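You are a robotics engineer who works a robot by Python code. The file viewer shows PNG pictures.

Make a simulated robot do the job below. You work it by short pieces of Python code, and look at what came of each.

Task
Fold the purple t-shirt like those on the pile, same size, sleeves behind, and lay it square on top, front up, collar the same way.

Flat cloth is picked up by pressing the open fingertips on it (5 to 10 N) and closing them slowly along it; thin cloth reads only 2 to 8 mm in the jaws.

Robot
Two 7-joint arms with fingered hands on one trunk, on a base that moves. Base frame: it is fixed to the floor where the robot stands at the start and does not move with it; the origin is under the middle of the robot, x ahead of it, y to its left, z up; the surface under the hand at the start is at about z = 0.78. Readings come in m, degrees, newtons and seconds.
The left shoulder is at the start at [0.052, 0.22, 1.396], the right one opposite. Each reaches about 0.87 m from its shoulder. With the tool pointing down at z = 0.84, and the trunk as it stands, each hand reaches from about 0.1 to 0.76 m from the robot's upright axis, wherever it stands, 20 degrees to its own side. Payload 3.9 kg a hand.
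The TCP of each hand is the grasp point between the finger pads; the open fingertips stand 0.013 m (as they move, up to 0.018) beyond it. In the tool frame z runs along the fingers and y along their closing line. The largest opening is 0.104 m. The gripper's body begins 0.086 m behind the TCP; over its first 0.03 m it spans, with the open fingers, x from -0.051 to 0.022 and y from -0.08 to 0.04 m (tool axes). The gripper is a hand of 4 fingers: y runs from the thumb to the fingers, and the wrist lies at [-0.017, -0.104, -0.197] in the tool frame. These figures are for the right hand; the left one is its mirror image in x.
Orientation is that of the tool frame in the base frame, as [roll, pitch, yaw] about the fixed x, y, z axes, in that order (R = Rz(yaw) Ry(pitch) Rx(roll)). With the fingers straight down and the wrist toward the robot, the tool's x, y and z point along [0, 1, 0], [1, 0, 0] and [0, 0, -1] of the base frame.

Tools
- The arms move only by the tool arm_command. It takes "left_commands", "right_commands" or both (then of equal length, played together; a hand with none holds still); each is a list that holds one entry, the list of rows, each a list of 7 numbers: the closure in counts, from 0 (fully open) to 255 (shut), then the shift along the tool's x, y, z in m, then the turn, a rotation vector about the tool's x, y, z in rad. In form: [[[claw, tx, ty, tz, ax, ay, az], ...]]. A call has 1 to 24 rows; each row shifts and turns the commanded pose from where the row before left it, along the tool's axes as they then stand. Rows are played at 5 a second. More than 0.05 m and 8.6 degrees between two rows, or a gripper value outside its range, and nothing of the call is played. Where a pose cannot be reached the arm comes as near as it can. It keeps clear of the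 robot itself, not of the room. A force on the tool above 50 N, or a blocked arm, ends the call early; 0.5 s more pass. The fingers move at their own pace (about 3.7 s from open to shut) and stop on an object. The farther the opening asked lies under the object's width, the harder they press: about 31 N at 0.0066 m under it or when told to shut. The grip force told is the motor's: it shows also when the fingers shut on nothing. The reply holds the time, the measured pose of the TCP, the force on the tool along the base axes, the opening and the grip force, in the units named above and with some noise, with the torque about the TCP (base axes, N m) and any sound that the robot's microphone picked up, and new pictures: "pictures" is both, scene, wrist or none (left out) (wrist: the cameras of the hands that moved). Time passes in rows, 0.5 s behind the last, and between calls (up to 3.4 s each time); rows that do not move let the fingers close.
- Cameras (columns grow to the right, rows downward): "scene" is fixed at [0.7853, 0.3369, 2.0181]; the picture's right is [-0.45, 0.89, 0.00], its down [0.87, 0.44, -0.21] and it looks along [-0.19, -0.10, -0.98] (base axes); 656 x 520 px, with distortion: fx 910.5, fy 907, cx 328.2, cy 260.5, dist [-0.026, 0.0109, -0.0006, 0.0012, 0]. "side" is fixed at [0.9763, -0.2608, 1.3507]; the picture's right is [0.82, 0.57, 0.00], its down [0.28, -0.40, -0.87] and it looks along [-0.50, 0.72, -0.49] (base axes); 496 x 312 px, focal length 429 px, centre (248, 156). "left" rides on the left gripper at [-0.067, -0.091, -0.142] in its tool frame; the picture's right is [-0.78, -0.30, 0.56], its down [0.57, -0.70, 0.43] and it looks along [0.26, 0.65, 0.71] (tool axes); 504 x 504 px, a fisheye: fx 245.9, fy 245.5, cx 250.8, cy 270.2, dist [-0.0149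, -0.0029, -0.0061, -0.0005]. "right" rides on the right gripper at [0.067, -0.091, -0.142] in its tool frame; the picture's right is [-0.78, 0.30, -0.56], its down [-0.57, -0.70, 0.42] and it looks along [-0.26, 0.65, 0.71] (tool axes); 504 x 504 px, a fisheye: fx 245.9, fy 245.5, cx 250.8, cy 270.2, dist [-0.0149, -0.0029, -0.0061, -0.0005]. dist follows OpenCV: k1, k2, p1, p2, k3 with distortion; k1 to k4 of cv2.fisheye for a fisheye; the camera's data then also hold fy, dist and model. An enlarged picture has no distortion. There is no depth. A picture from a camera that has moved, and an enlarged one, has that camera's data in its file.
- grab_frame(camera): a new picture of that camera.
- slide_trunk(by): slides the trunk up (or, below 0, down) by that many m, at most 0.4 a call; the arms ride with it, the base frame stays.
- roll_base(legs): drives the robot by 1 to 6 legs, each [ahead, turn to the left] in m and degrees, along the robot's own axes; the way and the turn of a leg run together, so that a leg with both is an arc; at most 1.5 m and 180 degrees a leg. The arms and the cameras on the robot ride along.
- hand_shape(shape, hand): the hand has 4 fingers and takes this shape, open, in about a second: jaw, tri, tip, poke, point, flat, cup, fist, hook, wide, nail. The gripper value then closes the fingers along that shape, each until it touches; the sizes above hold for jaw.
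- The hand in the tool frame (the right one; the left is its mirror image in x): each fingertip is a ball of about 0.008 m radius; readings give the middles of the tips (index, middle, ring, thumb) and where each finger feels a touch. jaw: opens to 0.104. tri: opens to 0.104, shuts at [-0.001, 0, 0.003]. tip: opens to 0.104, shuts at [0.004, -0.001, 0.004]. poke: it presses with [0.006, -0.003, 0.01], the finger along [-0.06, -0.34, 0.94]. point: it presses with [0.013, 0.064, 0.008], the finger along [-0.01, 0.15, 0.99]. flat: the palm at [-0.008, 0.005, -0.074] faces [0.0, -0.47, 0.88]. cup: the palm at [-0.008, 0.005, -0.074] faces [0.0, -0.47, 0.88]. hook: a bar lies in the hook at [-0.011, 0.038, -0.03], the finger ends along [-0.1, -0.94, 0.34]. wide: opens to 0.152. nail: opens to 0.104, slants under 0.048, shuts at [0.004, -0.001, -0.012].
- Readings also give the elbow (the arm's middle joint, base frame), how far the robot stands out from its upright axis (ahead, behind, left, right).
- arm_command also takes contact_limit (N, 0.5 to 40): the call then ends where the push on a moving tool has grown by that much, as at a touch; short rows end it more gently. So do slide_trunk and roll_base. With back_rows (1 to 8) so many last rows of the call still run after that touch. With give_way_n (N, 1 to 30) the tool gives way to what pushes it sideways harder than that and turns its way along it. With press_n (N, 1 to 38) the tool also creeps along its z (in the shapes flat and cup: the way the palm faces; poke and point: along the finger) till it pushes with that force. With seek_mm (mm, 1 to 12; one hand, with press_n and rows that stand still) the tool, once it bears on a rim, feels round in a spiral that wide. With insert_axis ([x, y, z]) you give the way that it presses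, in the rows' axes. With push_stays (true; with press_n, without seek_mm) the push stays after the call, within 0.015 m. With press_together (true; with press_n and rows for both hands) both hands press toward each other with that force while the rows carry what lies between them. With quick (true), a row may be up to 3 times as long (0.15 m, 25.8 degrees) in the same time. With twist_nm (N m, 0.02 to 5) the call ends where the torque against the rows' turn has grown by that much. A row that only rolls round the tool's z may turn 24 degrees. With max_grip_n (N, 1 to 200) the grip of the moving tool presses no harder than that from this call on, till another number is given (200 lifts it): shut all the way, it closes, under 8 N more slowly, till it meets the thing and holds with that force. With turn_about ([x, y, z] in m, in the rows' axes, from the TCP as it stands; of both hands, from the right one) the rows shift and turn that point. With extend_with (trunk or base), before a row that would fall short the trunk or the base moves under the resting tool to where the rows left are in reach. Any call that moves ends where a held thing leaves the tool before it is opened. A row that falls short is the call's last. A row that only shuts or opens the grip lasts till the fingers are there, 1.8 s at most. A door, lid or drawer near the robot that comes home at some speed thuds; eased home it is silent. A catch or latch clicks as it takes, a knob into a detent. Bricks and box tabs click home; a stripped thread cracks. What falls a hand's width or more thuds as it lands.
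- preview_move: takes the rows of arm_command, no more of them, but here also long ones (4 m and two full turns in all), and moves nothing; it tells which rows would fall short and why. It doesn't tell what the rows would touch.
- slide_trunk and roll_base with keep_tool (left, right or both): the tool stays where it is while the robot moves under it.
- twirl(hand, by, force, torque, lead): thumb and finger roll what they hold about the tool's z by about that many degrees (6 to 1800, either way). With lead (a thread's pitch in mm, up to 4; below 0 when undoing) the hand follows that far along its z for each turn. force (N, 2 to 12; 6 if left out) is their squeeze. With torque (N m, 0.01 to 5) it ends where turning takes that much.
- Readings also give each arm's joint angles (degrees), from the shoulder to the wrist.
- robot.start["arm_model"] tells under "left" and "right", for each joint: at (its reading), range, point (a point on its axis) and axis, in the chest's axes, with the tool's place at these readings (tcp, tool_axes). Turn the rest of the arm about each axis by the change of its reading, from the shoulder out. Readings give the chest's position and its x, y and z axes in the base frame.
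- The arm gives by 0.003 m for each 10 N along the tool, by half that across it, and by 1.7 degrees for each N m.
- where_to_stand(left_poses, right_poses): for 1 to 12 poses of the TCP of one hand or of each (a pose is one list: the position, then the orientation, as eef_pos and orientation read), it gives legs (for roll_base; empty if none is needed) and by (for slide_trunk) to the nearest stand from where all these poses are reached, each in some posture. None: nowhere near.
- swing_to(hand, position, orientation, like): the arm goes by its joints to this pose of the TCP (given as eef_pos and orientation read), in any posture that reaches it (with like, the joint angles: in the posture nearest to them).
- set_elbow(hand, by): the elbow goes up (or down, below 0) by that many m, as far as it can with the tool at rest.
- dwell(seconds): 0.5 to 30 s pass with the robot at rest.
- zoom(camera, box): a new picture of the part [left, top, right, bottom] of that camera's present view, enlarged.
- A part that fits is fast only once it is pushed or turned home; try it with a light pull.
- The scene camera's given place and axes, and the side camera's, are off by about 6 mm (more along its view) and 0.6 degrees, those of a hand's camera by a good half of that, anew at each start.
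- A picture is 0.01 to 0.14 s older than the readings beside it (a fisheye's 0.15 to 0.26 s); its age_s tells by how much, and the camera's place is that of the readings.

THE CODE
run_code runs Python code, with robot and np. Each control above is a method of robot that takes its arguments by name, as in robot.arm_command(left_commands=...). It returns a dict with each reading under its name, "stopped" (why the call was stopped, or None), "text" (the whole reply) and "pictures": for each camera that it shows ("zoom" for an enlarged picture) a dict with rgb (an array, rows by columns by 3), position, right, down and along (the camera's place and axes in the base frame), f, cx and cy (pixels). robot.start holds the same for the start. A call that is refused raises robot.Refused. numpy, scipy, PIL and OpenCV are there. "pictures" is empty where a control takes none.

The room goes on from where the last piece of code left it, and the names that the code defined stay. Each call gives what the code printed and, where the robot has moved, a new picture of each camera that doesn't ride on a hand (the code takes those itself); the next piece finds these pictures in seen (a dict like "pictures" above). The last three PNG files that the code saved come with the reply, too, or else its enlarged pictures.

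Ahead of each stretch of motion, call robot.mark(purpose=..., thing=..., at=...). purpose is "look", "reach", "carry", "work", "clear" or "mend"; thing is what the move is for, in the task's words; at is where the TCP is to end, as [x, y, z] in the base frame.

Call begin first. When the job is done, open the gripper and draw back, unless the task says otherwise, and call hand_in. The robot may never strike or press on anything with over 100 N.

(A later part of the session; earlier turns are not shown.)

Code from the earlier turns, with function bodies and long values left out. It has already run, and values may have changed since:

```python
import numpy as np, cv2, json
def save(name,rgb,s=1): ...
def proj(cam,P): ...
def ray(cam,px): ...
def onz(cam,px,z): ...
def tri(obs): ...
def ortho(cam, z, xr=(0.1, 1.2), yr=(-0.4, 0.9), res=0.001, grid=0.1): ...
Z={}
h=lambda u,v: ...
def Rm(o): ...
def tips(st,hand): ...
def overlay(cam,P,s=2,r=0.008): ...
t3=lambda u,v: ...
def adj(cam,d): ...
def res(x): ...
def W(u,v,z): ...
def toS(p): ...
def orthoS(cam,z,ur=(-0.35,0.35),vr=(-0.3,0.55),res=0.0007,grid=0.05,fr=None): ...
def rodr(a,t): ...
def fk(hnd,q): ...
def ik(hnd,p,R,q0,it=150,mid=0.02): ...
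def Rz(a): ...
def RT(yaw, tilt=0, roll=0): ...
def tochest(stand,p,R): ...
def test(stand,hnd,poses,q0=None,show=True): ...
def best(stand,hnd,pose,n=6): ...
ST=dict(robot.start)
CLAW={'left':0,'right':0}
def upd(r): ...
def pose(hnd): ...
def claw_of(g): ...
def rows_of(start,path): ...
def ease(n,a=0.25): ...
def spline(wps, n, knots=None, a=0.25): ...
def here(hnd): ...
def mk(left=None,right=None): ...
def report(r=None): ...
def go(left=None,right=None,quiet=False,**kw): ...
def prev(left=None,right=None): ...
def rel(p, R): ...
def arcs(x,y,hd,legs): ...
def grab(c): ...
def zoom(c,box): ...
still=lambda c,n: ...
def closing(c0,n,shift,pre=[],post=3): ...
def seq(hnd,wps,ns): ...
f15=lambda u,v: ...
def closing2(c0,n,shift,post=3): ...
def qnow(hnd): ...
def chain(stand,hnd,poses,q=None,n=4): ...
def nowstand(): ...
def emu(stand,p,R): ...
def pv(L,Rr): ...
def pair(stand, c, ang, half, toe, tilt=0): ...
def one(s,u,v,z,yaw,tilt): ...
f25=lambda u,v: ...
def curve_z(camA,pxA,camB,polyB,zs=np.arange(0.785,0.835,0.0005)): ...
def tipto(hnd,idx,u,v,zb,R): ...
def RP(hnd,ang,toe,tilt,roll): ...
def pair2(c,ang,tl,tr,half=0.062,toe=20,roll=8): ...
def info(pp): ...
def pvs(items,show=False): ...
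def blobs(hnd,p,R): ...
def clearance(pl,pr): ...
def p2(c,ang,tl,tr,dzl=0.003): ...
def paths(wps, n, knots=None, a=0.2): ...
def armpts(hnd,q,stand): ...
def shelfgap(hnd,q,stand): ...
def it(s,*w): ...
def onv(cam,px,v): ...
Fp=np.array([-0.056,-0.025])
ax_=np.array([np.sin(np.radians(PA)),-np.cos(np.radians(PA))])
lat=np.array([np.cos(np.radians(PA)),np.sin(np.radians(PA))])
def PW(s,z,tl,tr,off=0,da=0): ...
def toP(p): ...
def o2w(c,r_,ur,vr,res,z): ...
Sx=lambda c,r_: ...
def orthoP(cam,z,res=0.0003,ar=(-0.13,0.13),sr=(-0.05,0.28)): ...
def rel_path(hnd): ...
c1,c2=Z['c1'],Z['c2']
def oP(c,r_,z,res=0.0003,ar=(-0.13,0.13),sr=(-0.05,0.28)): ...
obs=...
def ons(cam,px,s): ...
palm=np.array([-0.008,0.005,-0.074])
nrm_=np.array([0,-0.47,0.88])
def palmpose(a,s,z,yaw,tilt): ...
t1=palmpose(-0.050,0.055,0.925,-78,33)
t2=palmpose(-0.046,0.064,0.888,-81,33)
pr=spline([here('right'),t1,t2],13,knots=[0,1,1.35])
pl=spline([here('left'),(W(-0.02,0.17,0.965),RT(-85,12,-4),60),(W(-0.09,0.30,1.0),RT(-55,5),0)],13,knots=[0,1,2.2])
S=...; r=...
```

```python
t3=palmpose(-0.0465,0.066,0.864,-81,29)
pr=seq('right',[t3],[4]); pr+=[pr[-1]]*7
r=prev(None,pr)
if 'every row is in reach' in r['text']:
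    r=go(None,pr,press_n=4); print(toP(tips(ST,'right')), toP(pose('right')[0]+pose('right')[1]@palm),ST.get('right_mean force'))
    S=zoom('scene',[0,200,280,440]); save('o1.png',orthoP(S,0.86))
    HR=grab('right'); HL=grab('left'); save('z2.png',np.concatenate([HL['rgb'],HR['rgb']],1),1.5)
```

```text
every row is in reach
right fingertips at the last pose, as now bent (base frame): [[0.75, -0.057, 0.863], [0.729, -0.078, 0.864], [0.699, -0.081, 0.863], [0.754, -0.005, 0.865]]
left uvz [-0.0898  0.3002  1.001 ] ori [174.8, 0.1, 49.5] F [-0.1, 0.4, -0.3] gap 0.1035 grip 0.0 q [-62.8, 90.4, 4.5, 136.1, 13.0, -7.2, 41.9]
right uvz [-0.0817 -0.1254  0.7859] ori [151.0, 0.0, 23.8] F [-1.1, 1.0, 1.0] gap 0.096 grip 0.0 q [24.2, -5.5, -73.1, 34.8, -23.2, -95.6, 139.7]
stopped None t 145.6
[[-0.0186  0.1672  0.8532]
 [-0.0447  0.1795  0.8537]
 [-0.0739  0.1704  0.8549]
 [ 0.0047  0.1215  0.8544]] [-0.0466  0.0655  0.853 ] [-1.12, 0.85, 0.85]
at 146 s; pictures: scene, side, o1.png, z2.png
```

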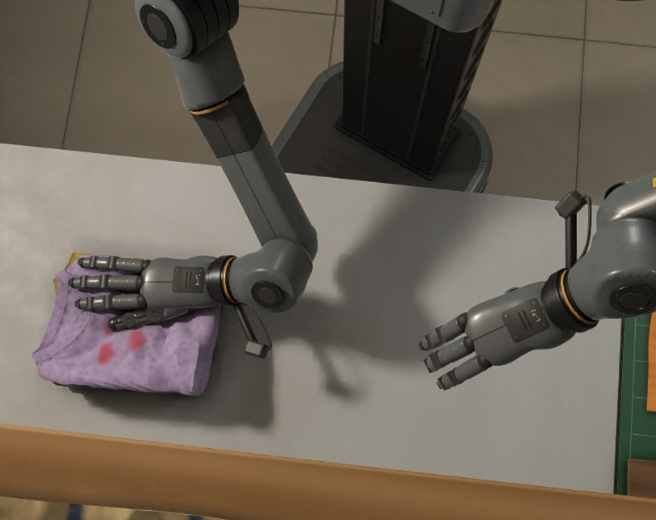

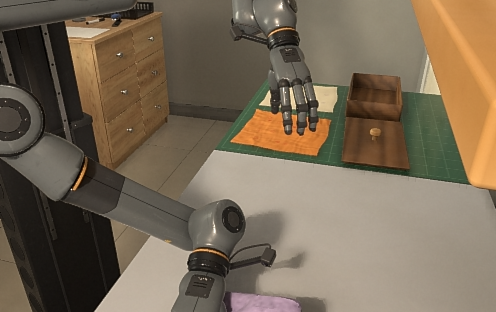

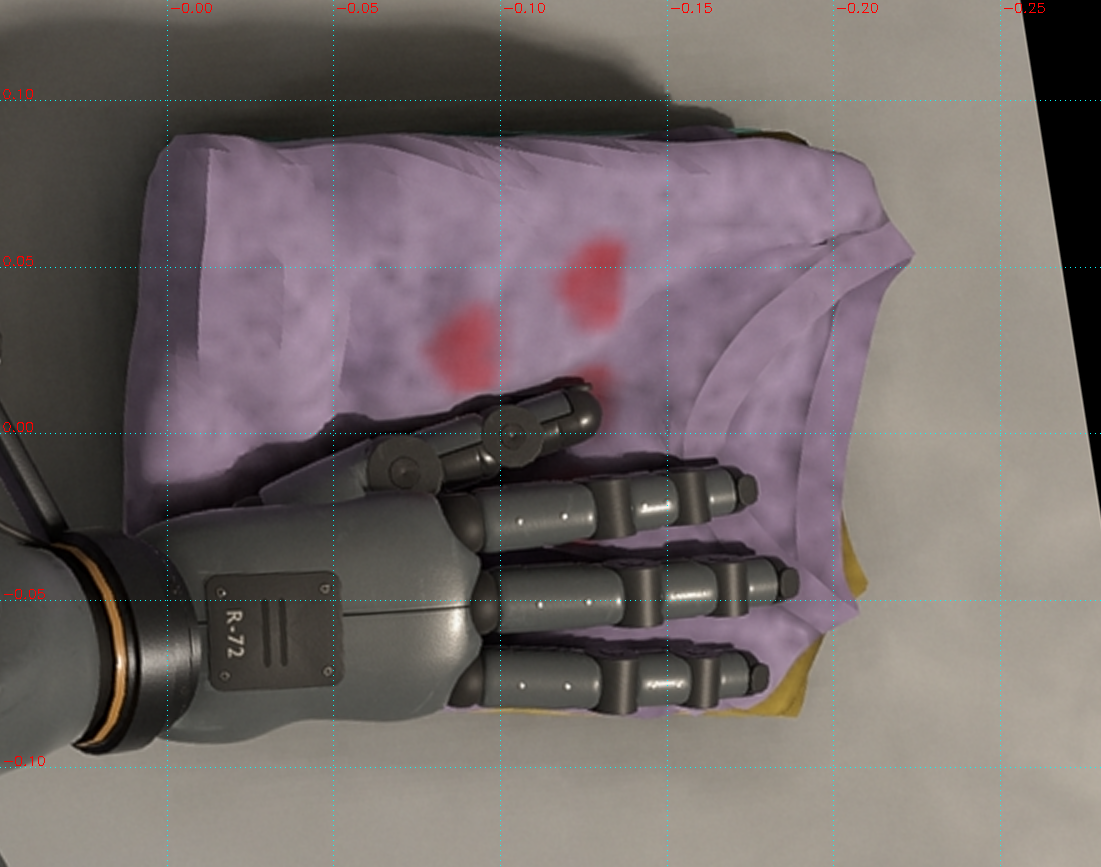

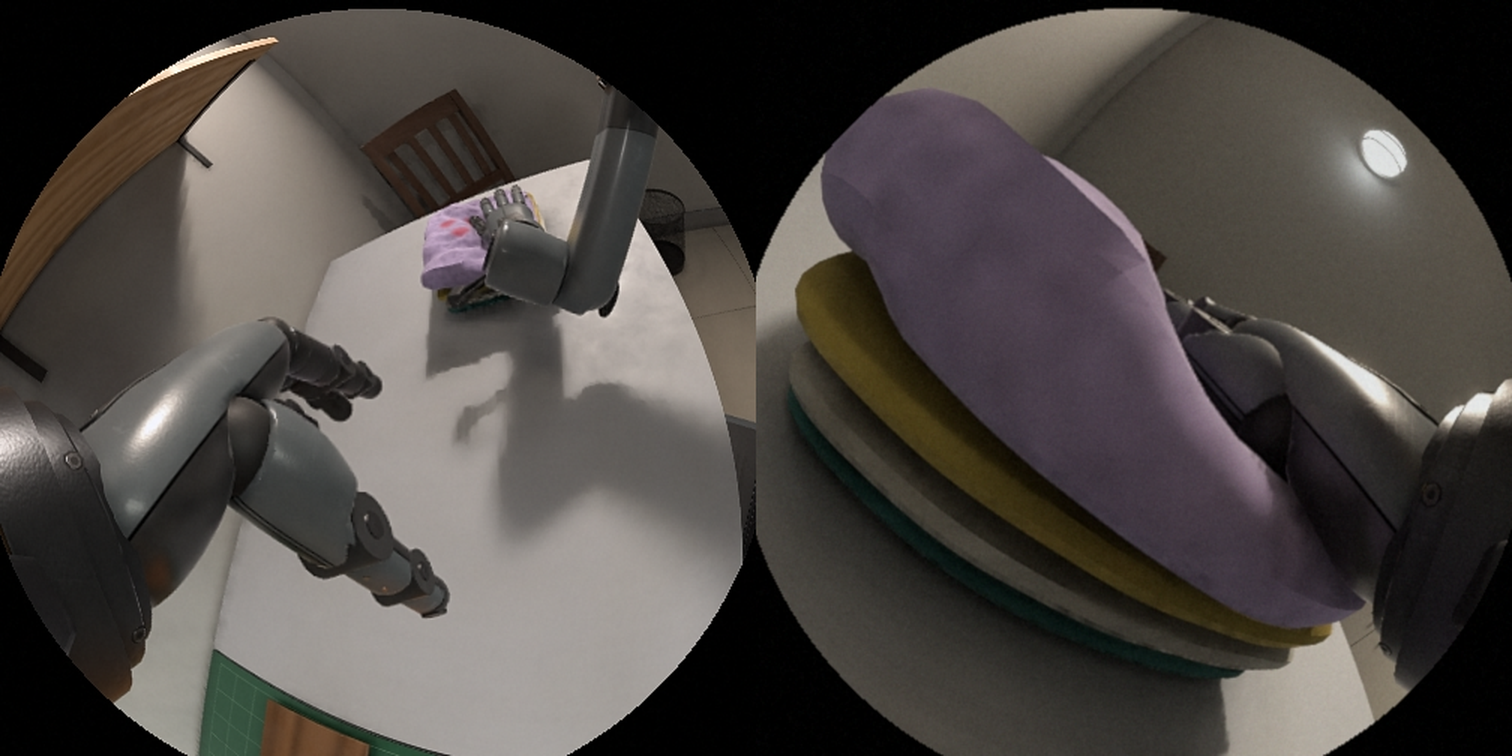

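```python
report()
h=here('right'); print(h, toS(h[0]), toP(h[0]))
l=here('left'); print(l, toS(l[0]))
```

```text
left uvz [-0.0898  0.3002  1.001 ] ori [174.8, 0.1, 49.5] F [-0.1, 0.4, -0.3] gap 0.1035 grip 0.0 q [-62.8, 90.4, 4.5, 136.1, 13.0, -7.2, 41.9]
right uvz [-0.0817 -0.1254  0.7859] ori [151.0, 0.0, 23.8] F [-1.1, 1.0, 1.0] gap 0.096 grip 0.0 q [24.2, -5.5, -73.1, 34.8, -23.2, -95.6, 139.7]
stopped None t 145.6
(array([0.7058, 0.0019, 0.7859]), array([[ 0.915 ,  0.3529,  0.1956],
       [ 0.4035, -0.8002, -0.4436],
       [ 0.    ,  0.4848, -0.8746]]), 0) [-0.0817 -0.1254  0.7859] [-0.0374  0.0966  0.7859]
(array([0.5893, 0.4113, 1.001 ]), array([[ 0.6494,  0.7574,  0.0678],
       [ 0.7604, -0.6467, -0.0602],
       [-0.0017,  0.0906, -0.9959]]), 0) [-0.0898  0.3002  1.001 ]
at 146 s; pictures: none, as the robot has not moved
```

```python
h=here('right')
up=(h[0]+np.array([0,0,0.07]),h[1],0)
rest=(W(-0.22,-0.12,1.0),RT(-50,15),0)
pr=spline([h,up,rest],14)
for p in pr: print(np.round(toS(p[0]),3))
prev(None,pr)
S=zoom('scene',[0,200,280,440]); save('o0.png',S['rgb'])
```

```text
[-0.082 -0.125  0.792]
[-0.082 -0.125  0.806]
[-0.082 -0.125  0.826]
[-0.082 -0.125  0.849]
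[-0.083 -0.125  0.87 ]
[-0.089 -0.125  0.89 ]
[-0.099 -0.125  0.91 ]
[-0.113 -0.124  0.928]
[-0.131 -0.123  0.946]
[-0.152 -0.123  0.963]
[-0.177 -0.122  0.978]
[-0.198 -0.121  0.99 ]
[-0.213 -0.12   0.997]
[-0.22 -0.12  1.  ]
every row is in reach
right fingertips at the last pose, as now bent (base frame): [[0.65, -0.065, 1.047], [0.643, -0.094, 1.044], [0.619, -0.112, 1.047], [0.628, -0.02, 1.059]]
at 146 s; pictures: scene, side, o0.png
```

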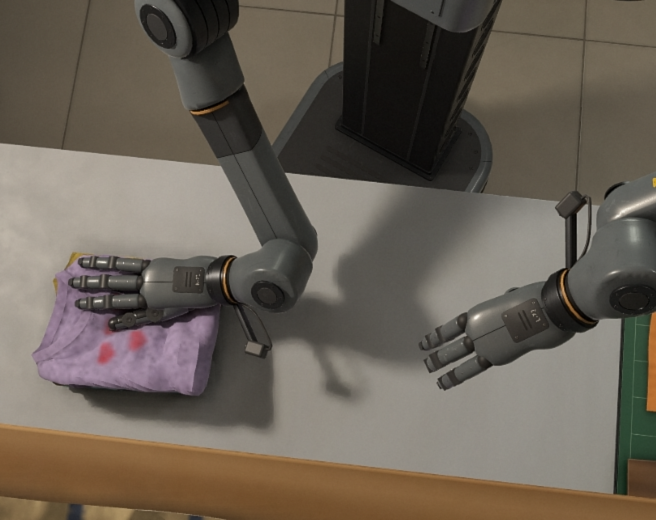

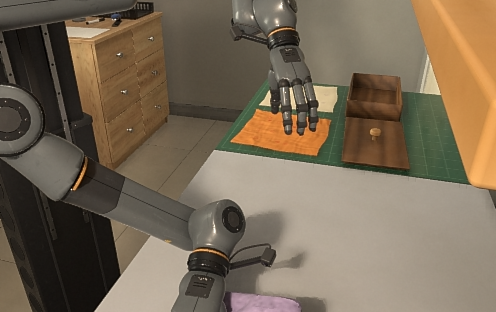

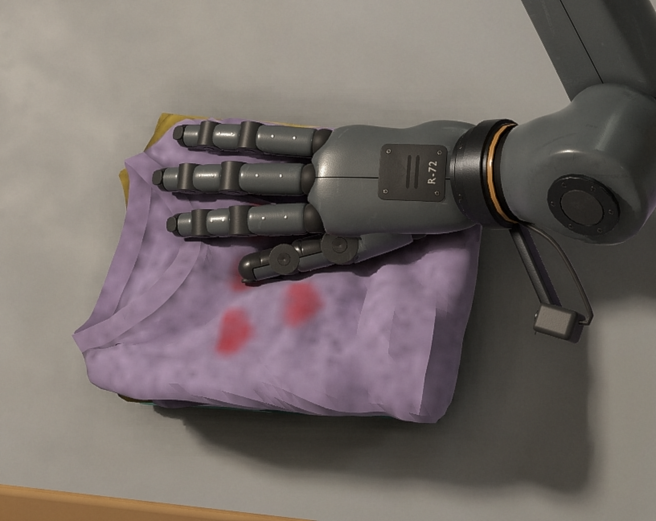

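```python
robot.mark(purpose='clear',thing='purple t-shirt',at=[float(x) for x in rest[0]])
go(None,pr)
S=zoom('scene',[0,200,280,440]); save('o0.png',S['rgb']); save('o1.png',orthoP(S,0.86))
Rr=grab('right'); save('o2.png',Rr['rgb'],2)
```

```text
left uvz [-0.0898  0.3     1.0011] ori [174.9, 0.1, 49.5] F [-0.2, 0.2, -0.3] gap 0.1035 grip 0.0 q [-63.0, 90.5, 4.7, 136.2, 13.1, -7.1, 42.0]
right uvz [-0.2202 -0.1209  0.9993] ori [165.0, -0.4, 54.9] F [-0.3, 0.2, -0.5] gap 0.096 grip 0.1 q [-5.0, 41.7, -67.5, 131.9, -41.3, -99.9, 97.2]
stopped None t 149.3
at 149 s; pictures: scene, side, o0.png, o1.png, o2.png
```

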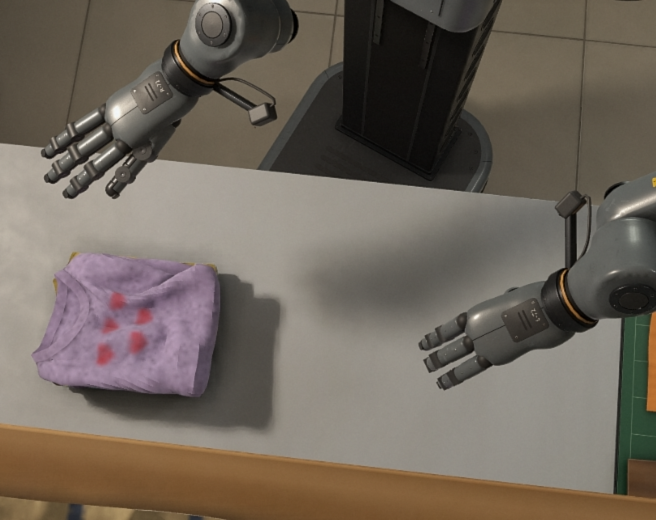

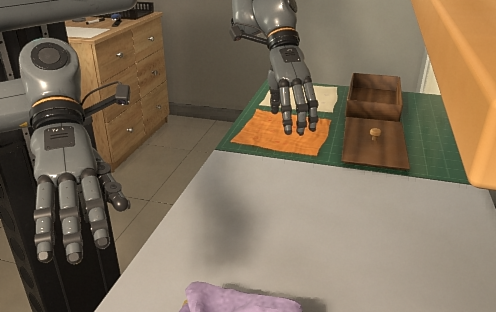

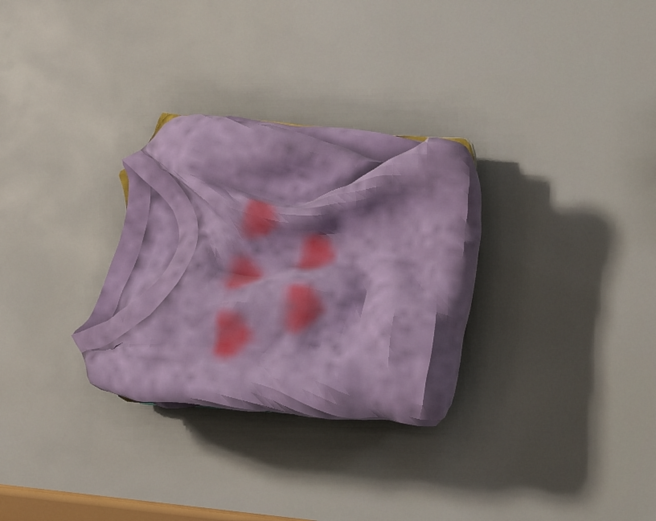

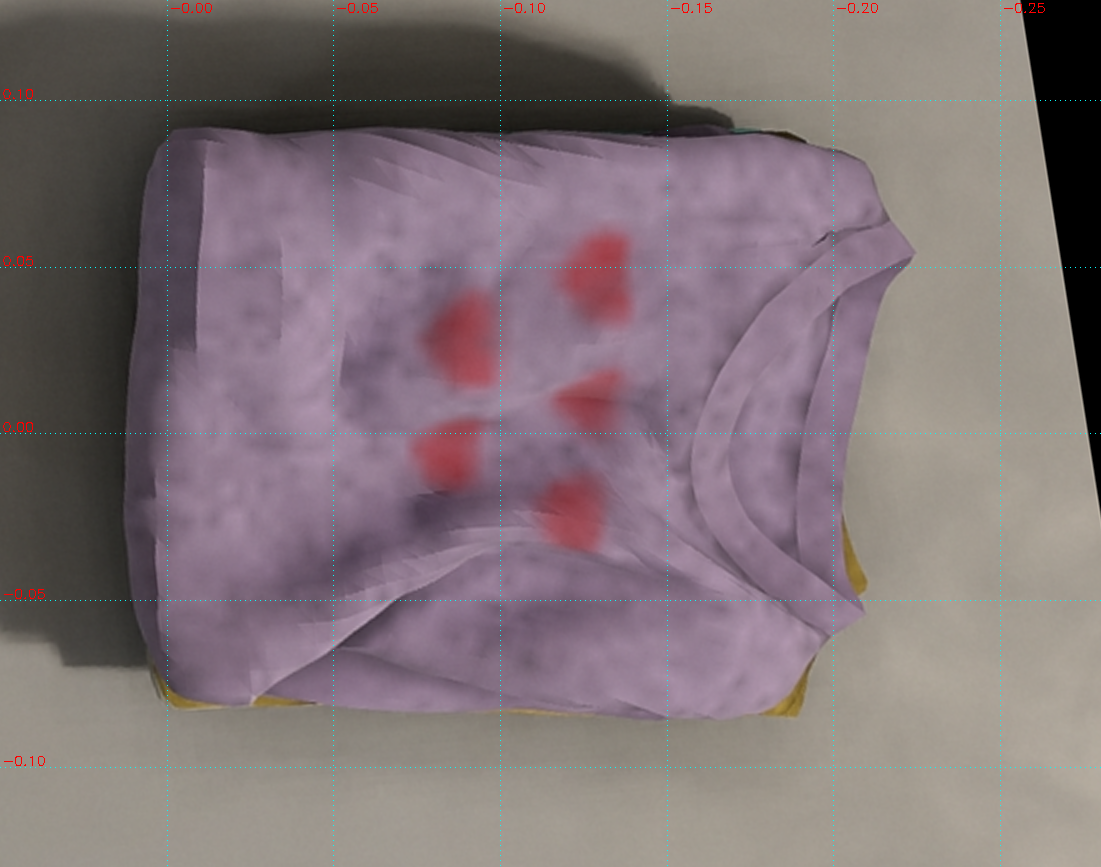

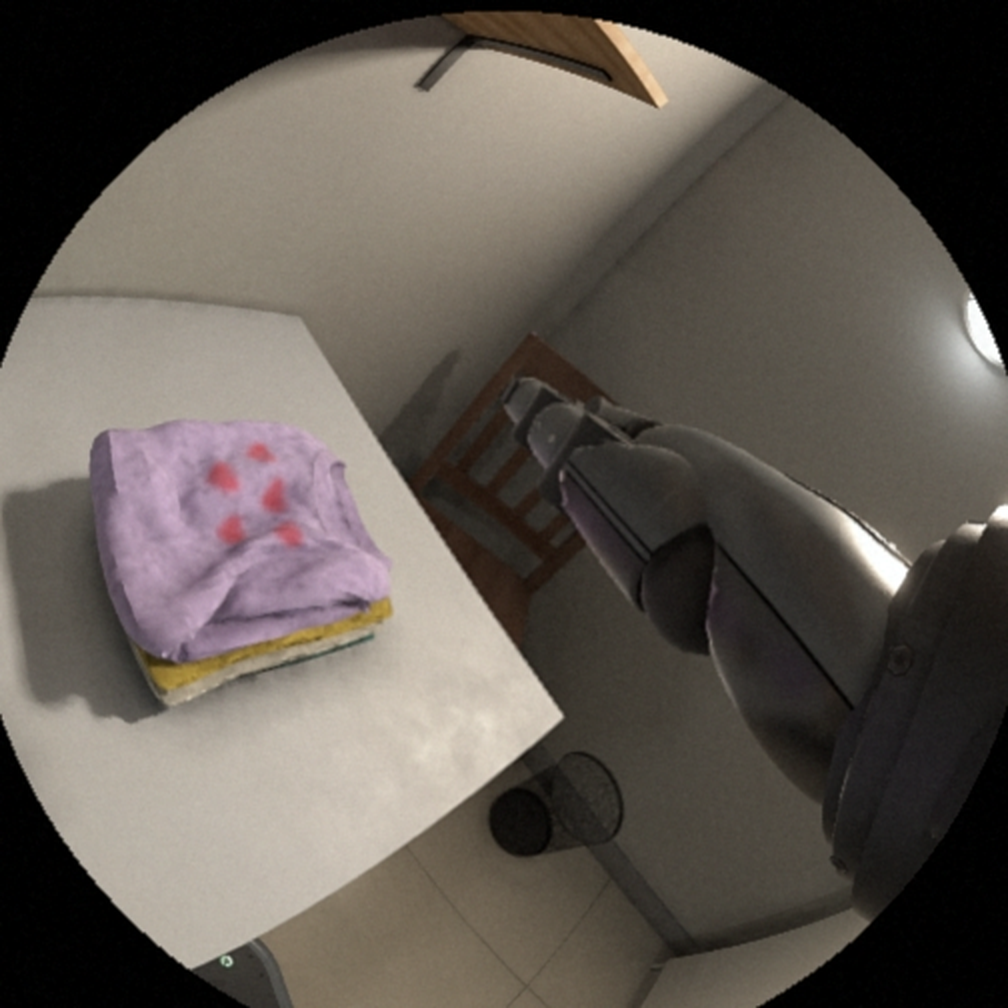

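```python
Z=zoom('right',[30,190,220,380]); save('o0.png',Z['rgb'],2)
L=grab('left'); save('o1.png',L['rgb'],2)
Sd=zoom('side',[160,240,330,312]); save('o2.png',Sd['rgb'],2)
```

```text
at 149 s; pictures: o0.png, o1.png, o2.png
```

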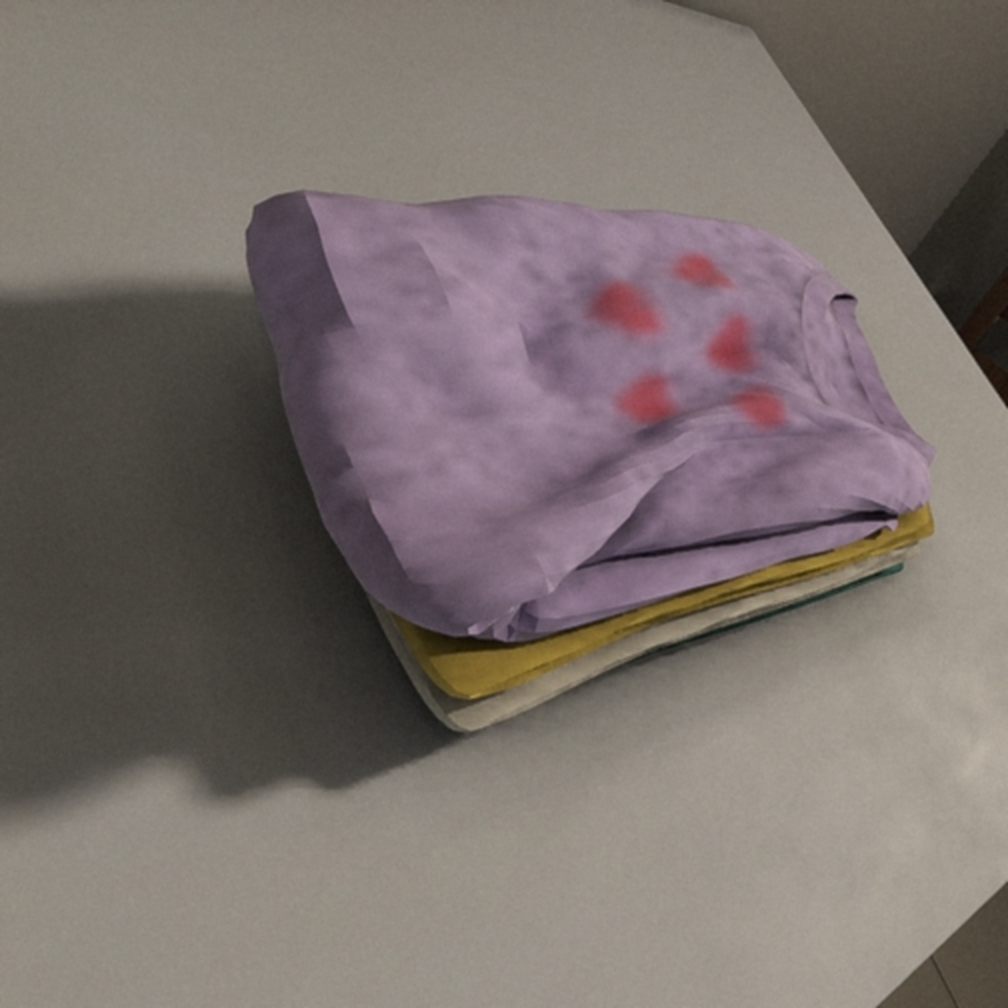

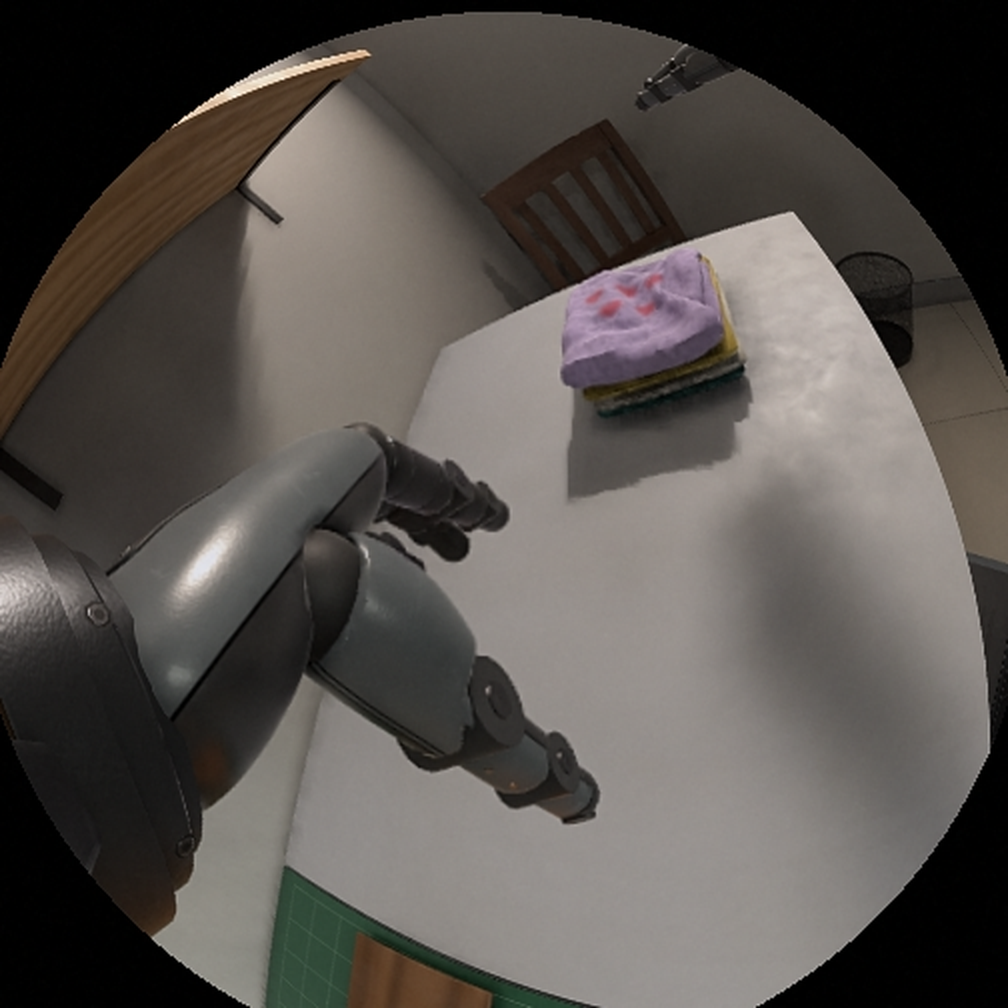

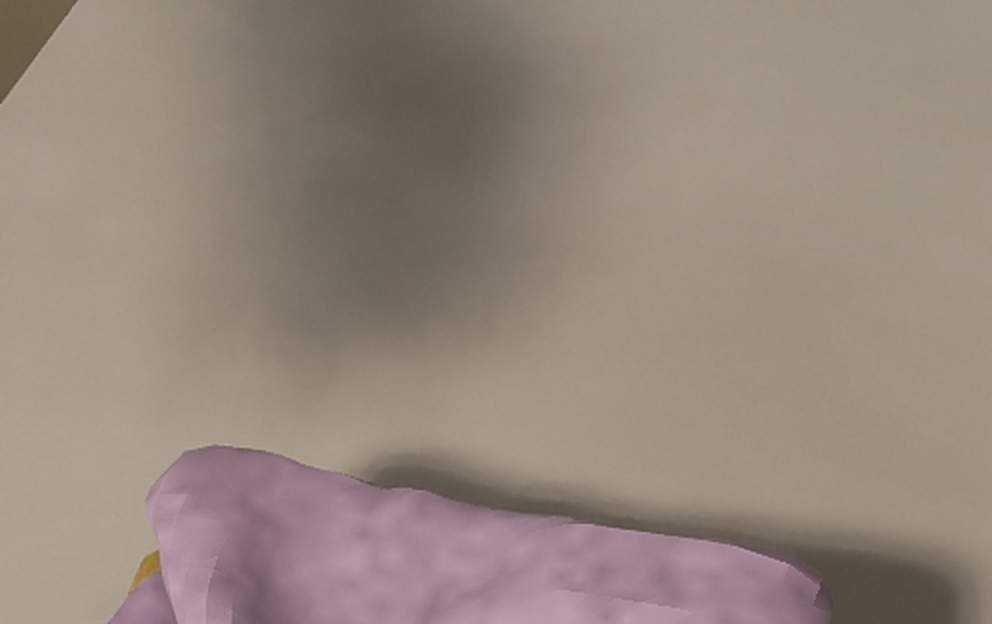

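```python
ZL=zoom('left',[265,110,395,240]); save('o0.png',ZL['rgb'],2)
for c in (S,Z,ZL): print(toP(np.array(c['position'])))
save('o1.png',orthoP(Z,0.84)); save('o2.png',orthoP(ZL,0.84))
```

```text
[ 0.1588 -0.1817  2.0211]
[-0.1869 -0.065   1.1135]
[-0.1019 -0.3866  1.1348]
at 149 s; pictures: o0.png, o1.png, o2.png
```

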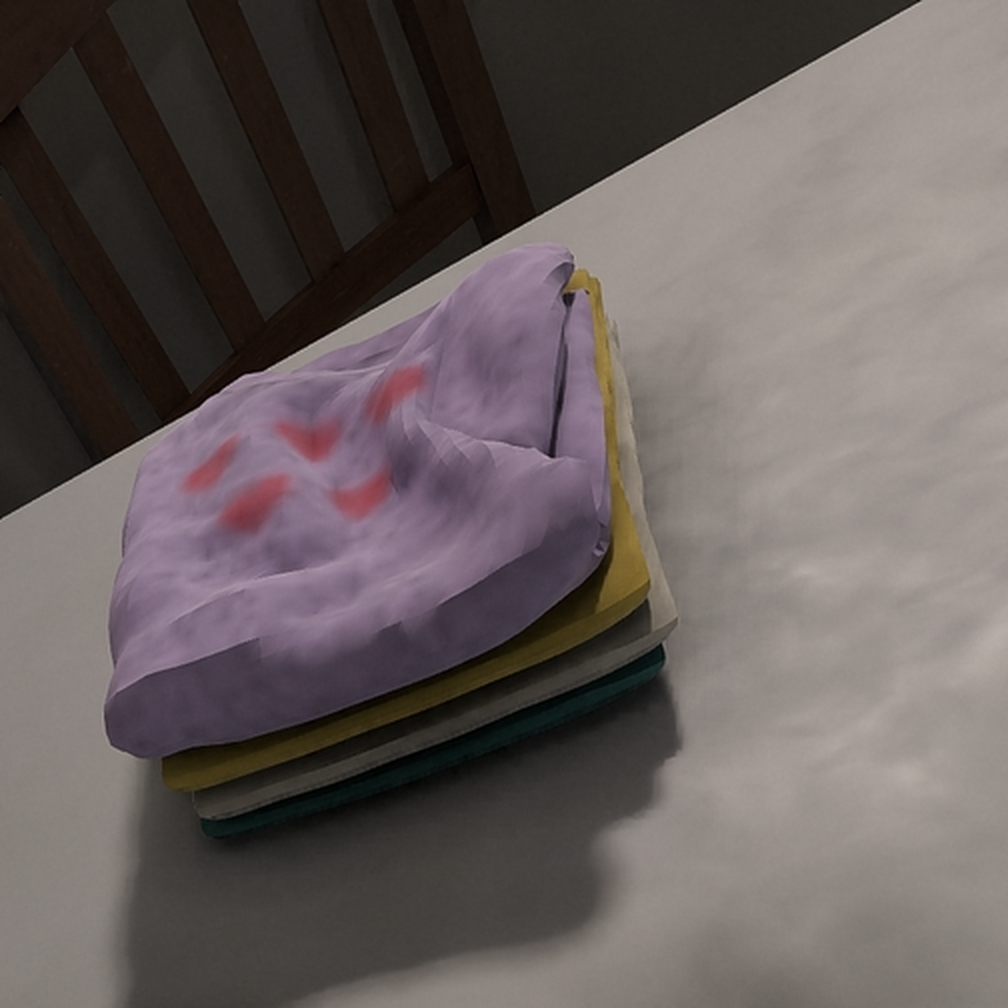

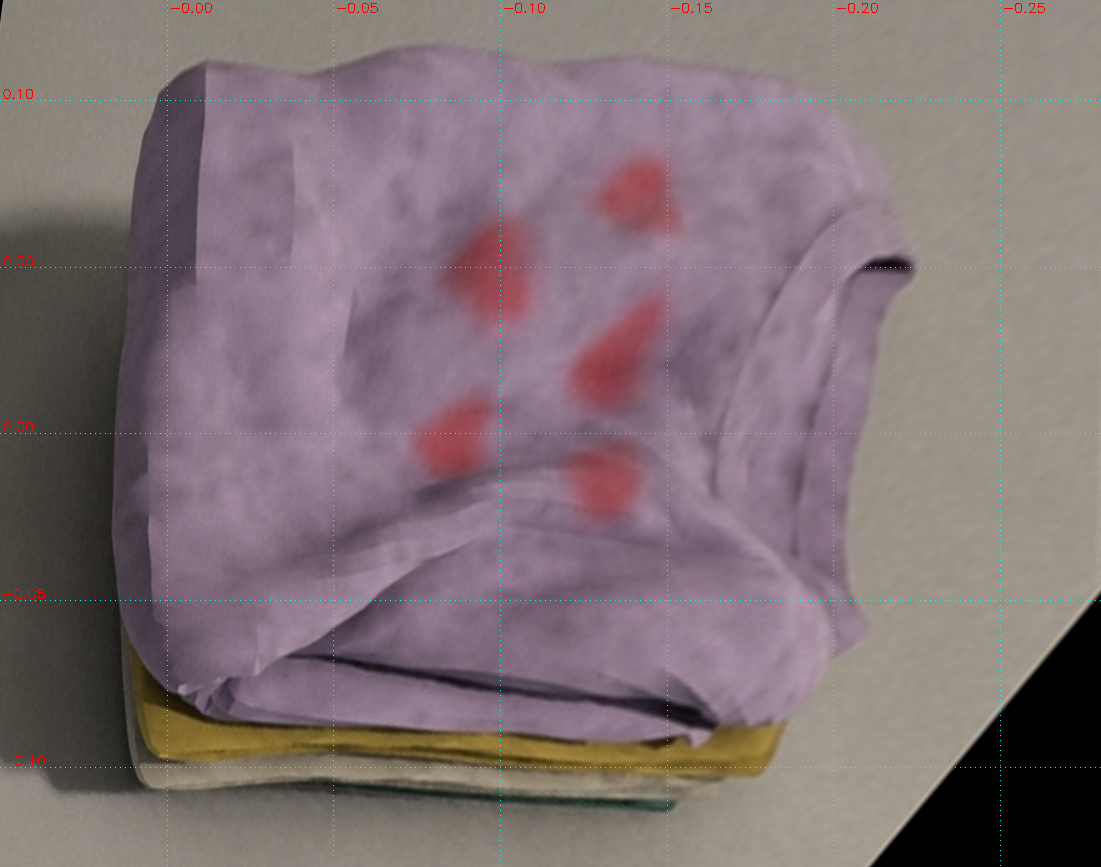

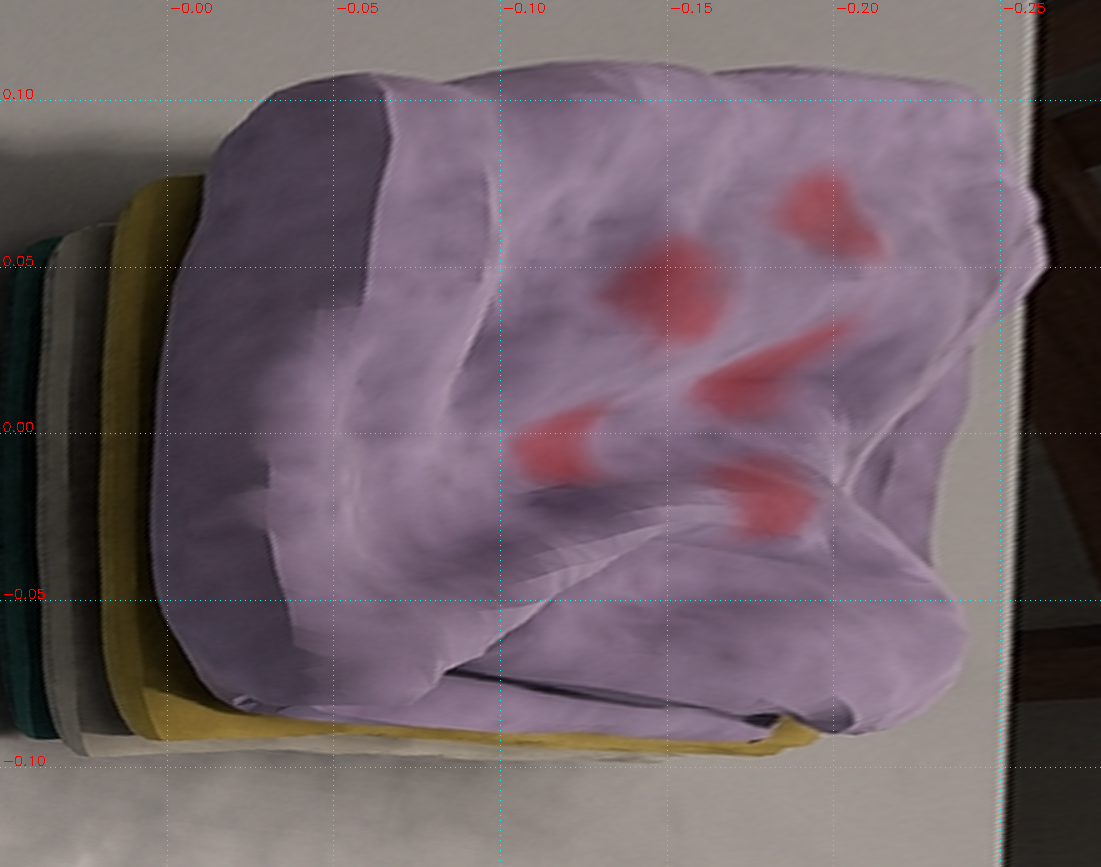

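```python
def op(px,z):
    s=-0.05+px[0]*0.0003; a=0.13-px[1]*0.0003
    return np.array([a,s,z])
def tri2(obs):
    A=np.zeros((3,3)); b=np.zeros(3); Ls=[]
    for cam,px,z in obs:
        c=toP(np.array(cam['position'])); d=op(px,z)-c; d/=np.linalg.norm(d); M=np.eye(3)-np.outer(d,d); A+=M; b+=M@c; Ls.append((M,c))
    p=np.linalg.solve(A,b); return np.round(p,4),[round(float(np.linalg.norm(M@(p-c))),4) for M,c in Ls]
pts={'heart near collar':((570,513),(603,483),(770,497)),
'heart near fold':((447,455),(452,440),(553,447)),
'heart far fold':((460,342),(490,270),(668,288)),
'heart far collar':((595,278),(640,198),(822,212)),
'ridge end':((498,545),(500,520),(672,520)),
'fold far top':((207,143),(208,62),(378,76)),
'fold near':((255,697),(258,672),(440,678))}
for k,(a,b,c) in pts.items(): print(k,tri2([(S,a,0.86),(Z,b,0.84),(ZL,c,0.84)]))
print('collar near',tri2([(S,(864,613),0.86),(Z,(868,632),0.84)]))
print('collar far',tri2([(S,(915,253),0.86),(Z,(916,268),0.84)]))
print('yellow corner',tri2([(S,(174,709),0.86),(Z,(158,760),0.84),(ZL,(163,739),0.84)]))
```

```text
heart near collar (array([-0.0266,  0.1182,  0.8668]), [0.0039, 0.006, 0.0053])
heart near fold (array([-0.0092,  0.0828,  0.8555]), [0.0031, 0.0052, 0.0035])
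heart far fold (array([0.0265, 0.0838, 0.8718]), [0.0027, 0.0054, 0.0042])
heart far collar (array([0.046 , 0.1241, 0.8719]), [0.0021, 0.0054, 0.0043])
ridge end (array([-0.0346,  0.0944,  0.865 ]), [0.0042, 0.0088, 0.0056])
fold far top (array([0.0844, 0.009 , 0.8702]), [0.0036, 0.0059, 0.0047])
fold near (array([-0.0791,  0.022 ,  0.8728]), [0.0035, 0.0074, 0.0048])
collar near (array([-0.0577,  0.2169,  0.8347]), [0.0011, 0.0011])
collar far (array([0.053 , 0.2315, 0.8355]), [0.0018, 0.0018])
yellow corner (array([-0.0916,  0.004 ,  0.8325]), [0.0041, 0.0058, 0.0029])
at 149 s; pictures: none, as the robot has not moved
```

Request:
hand_in()

```text
Handed in.
```

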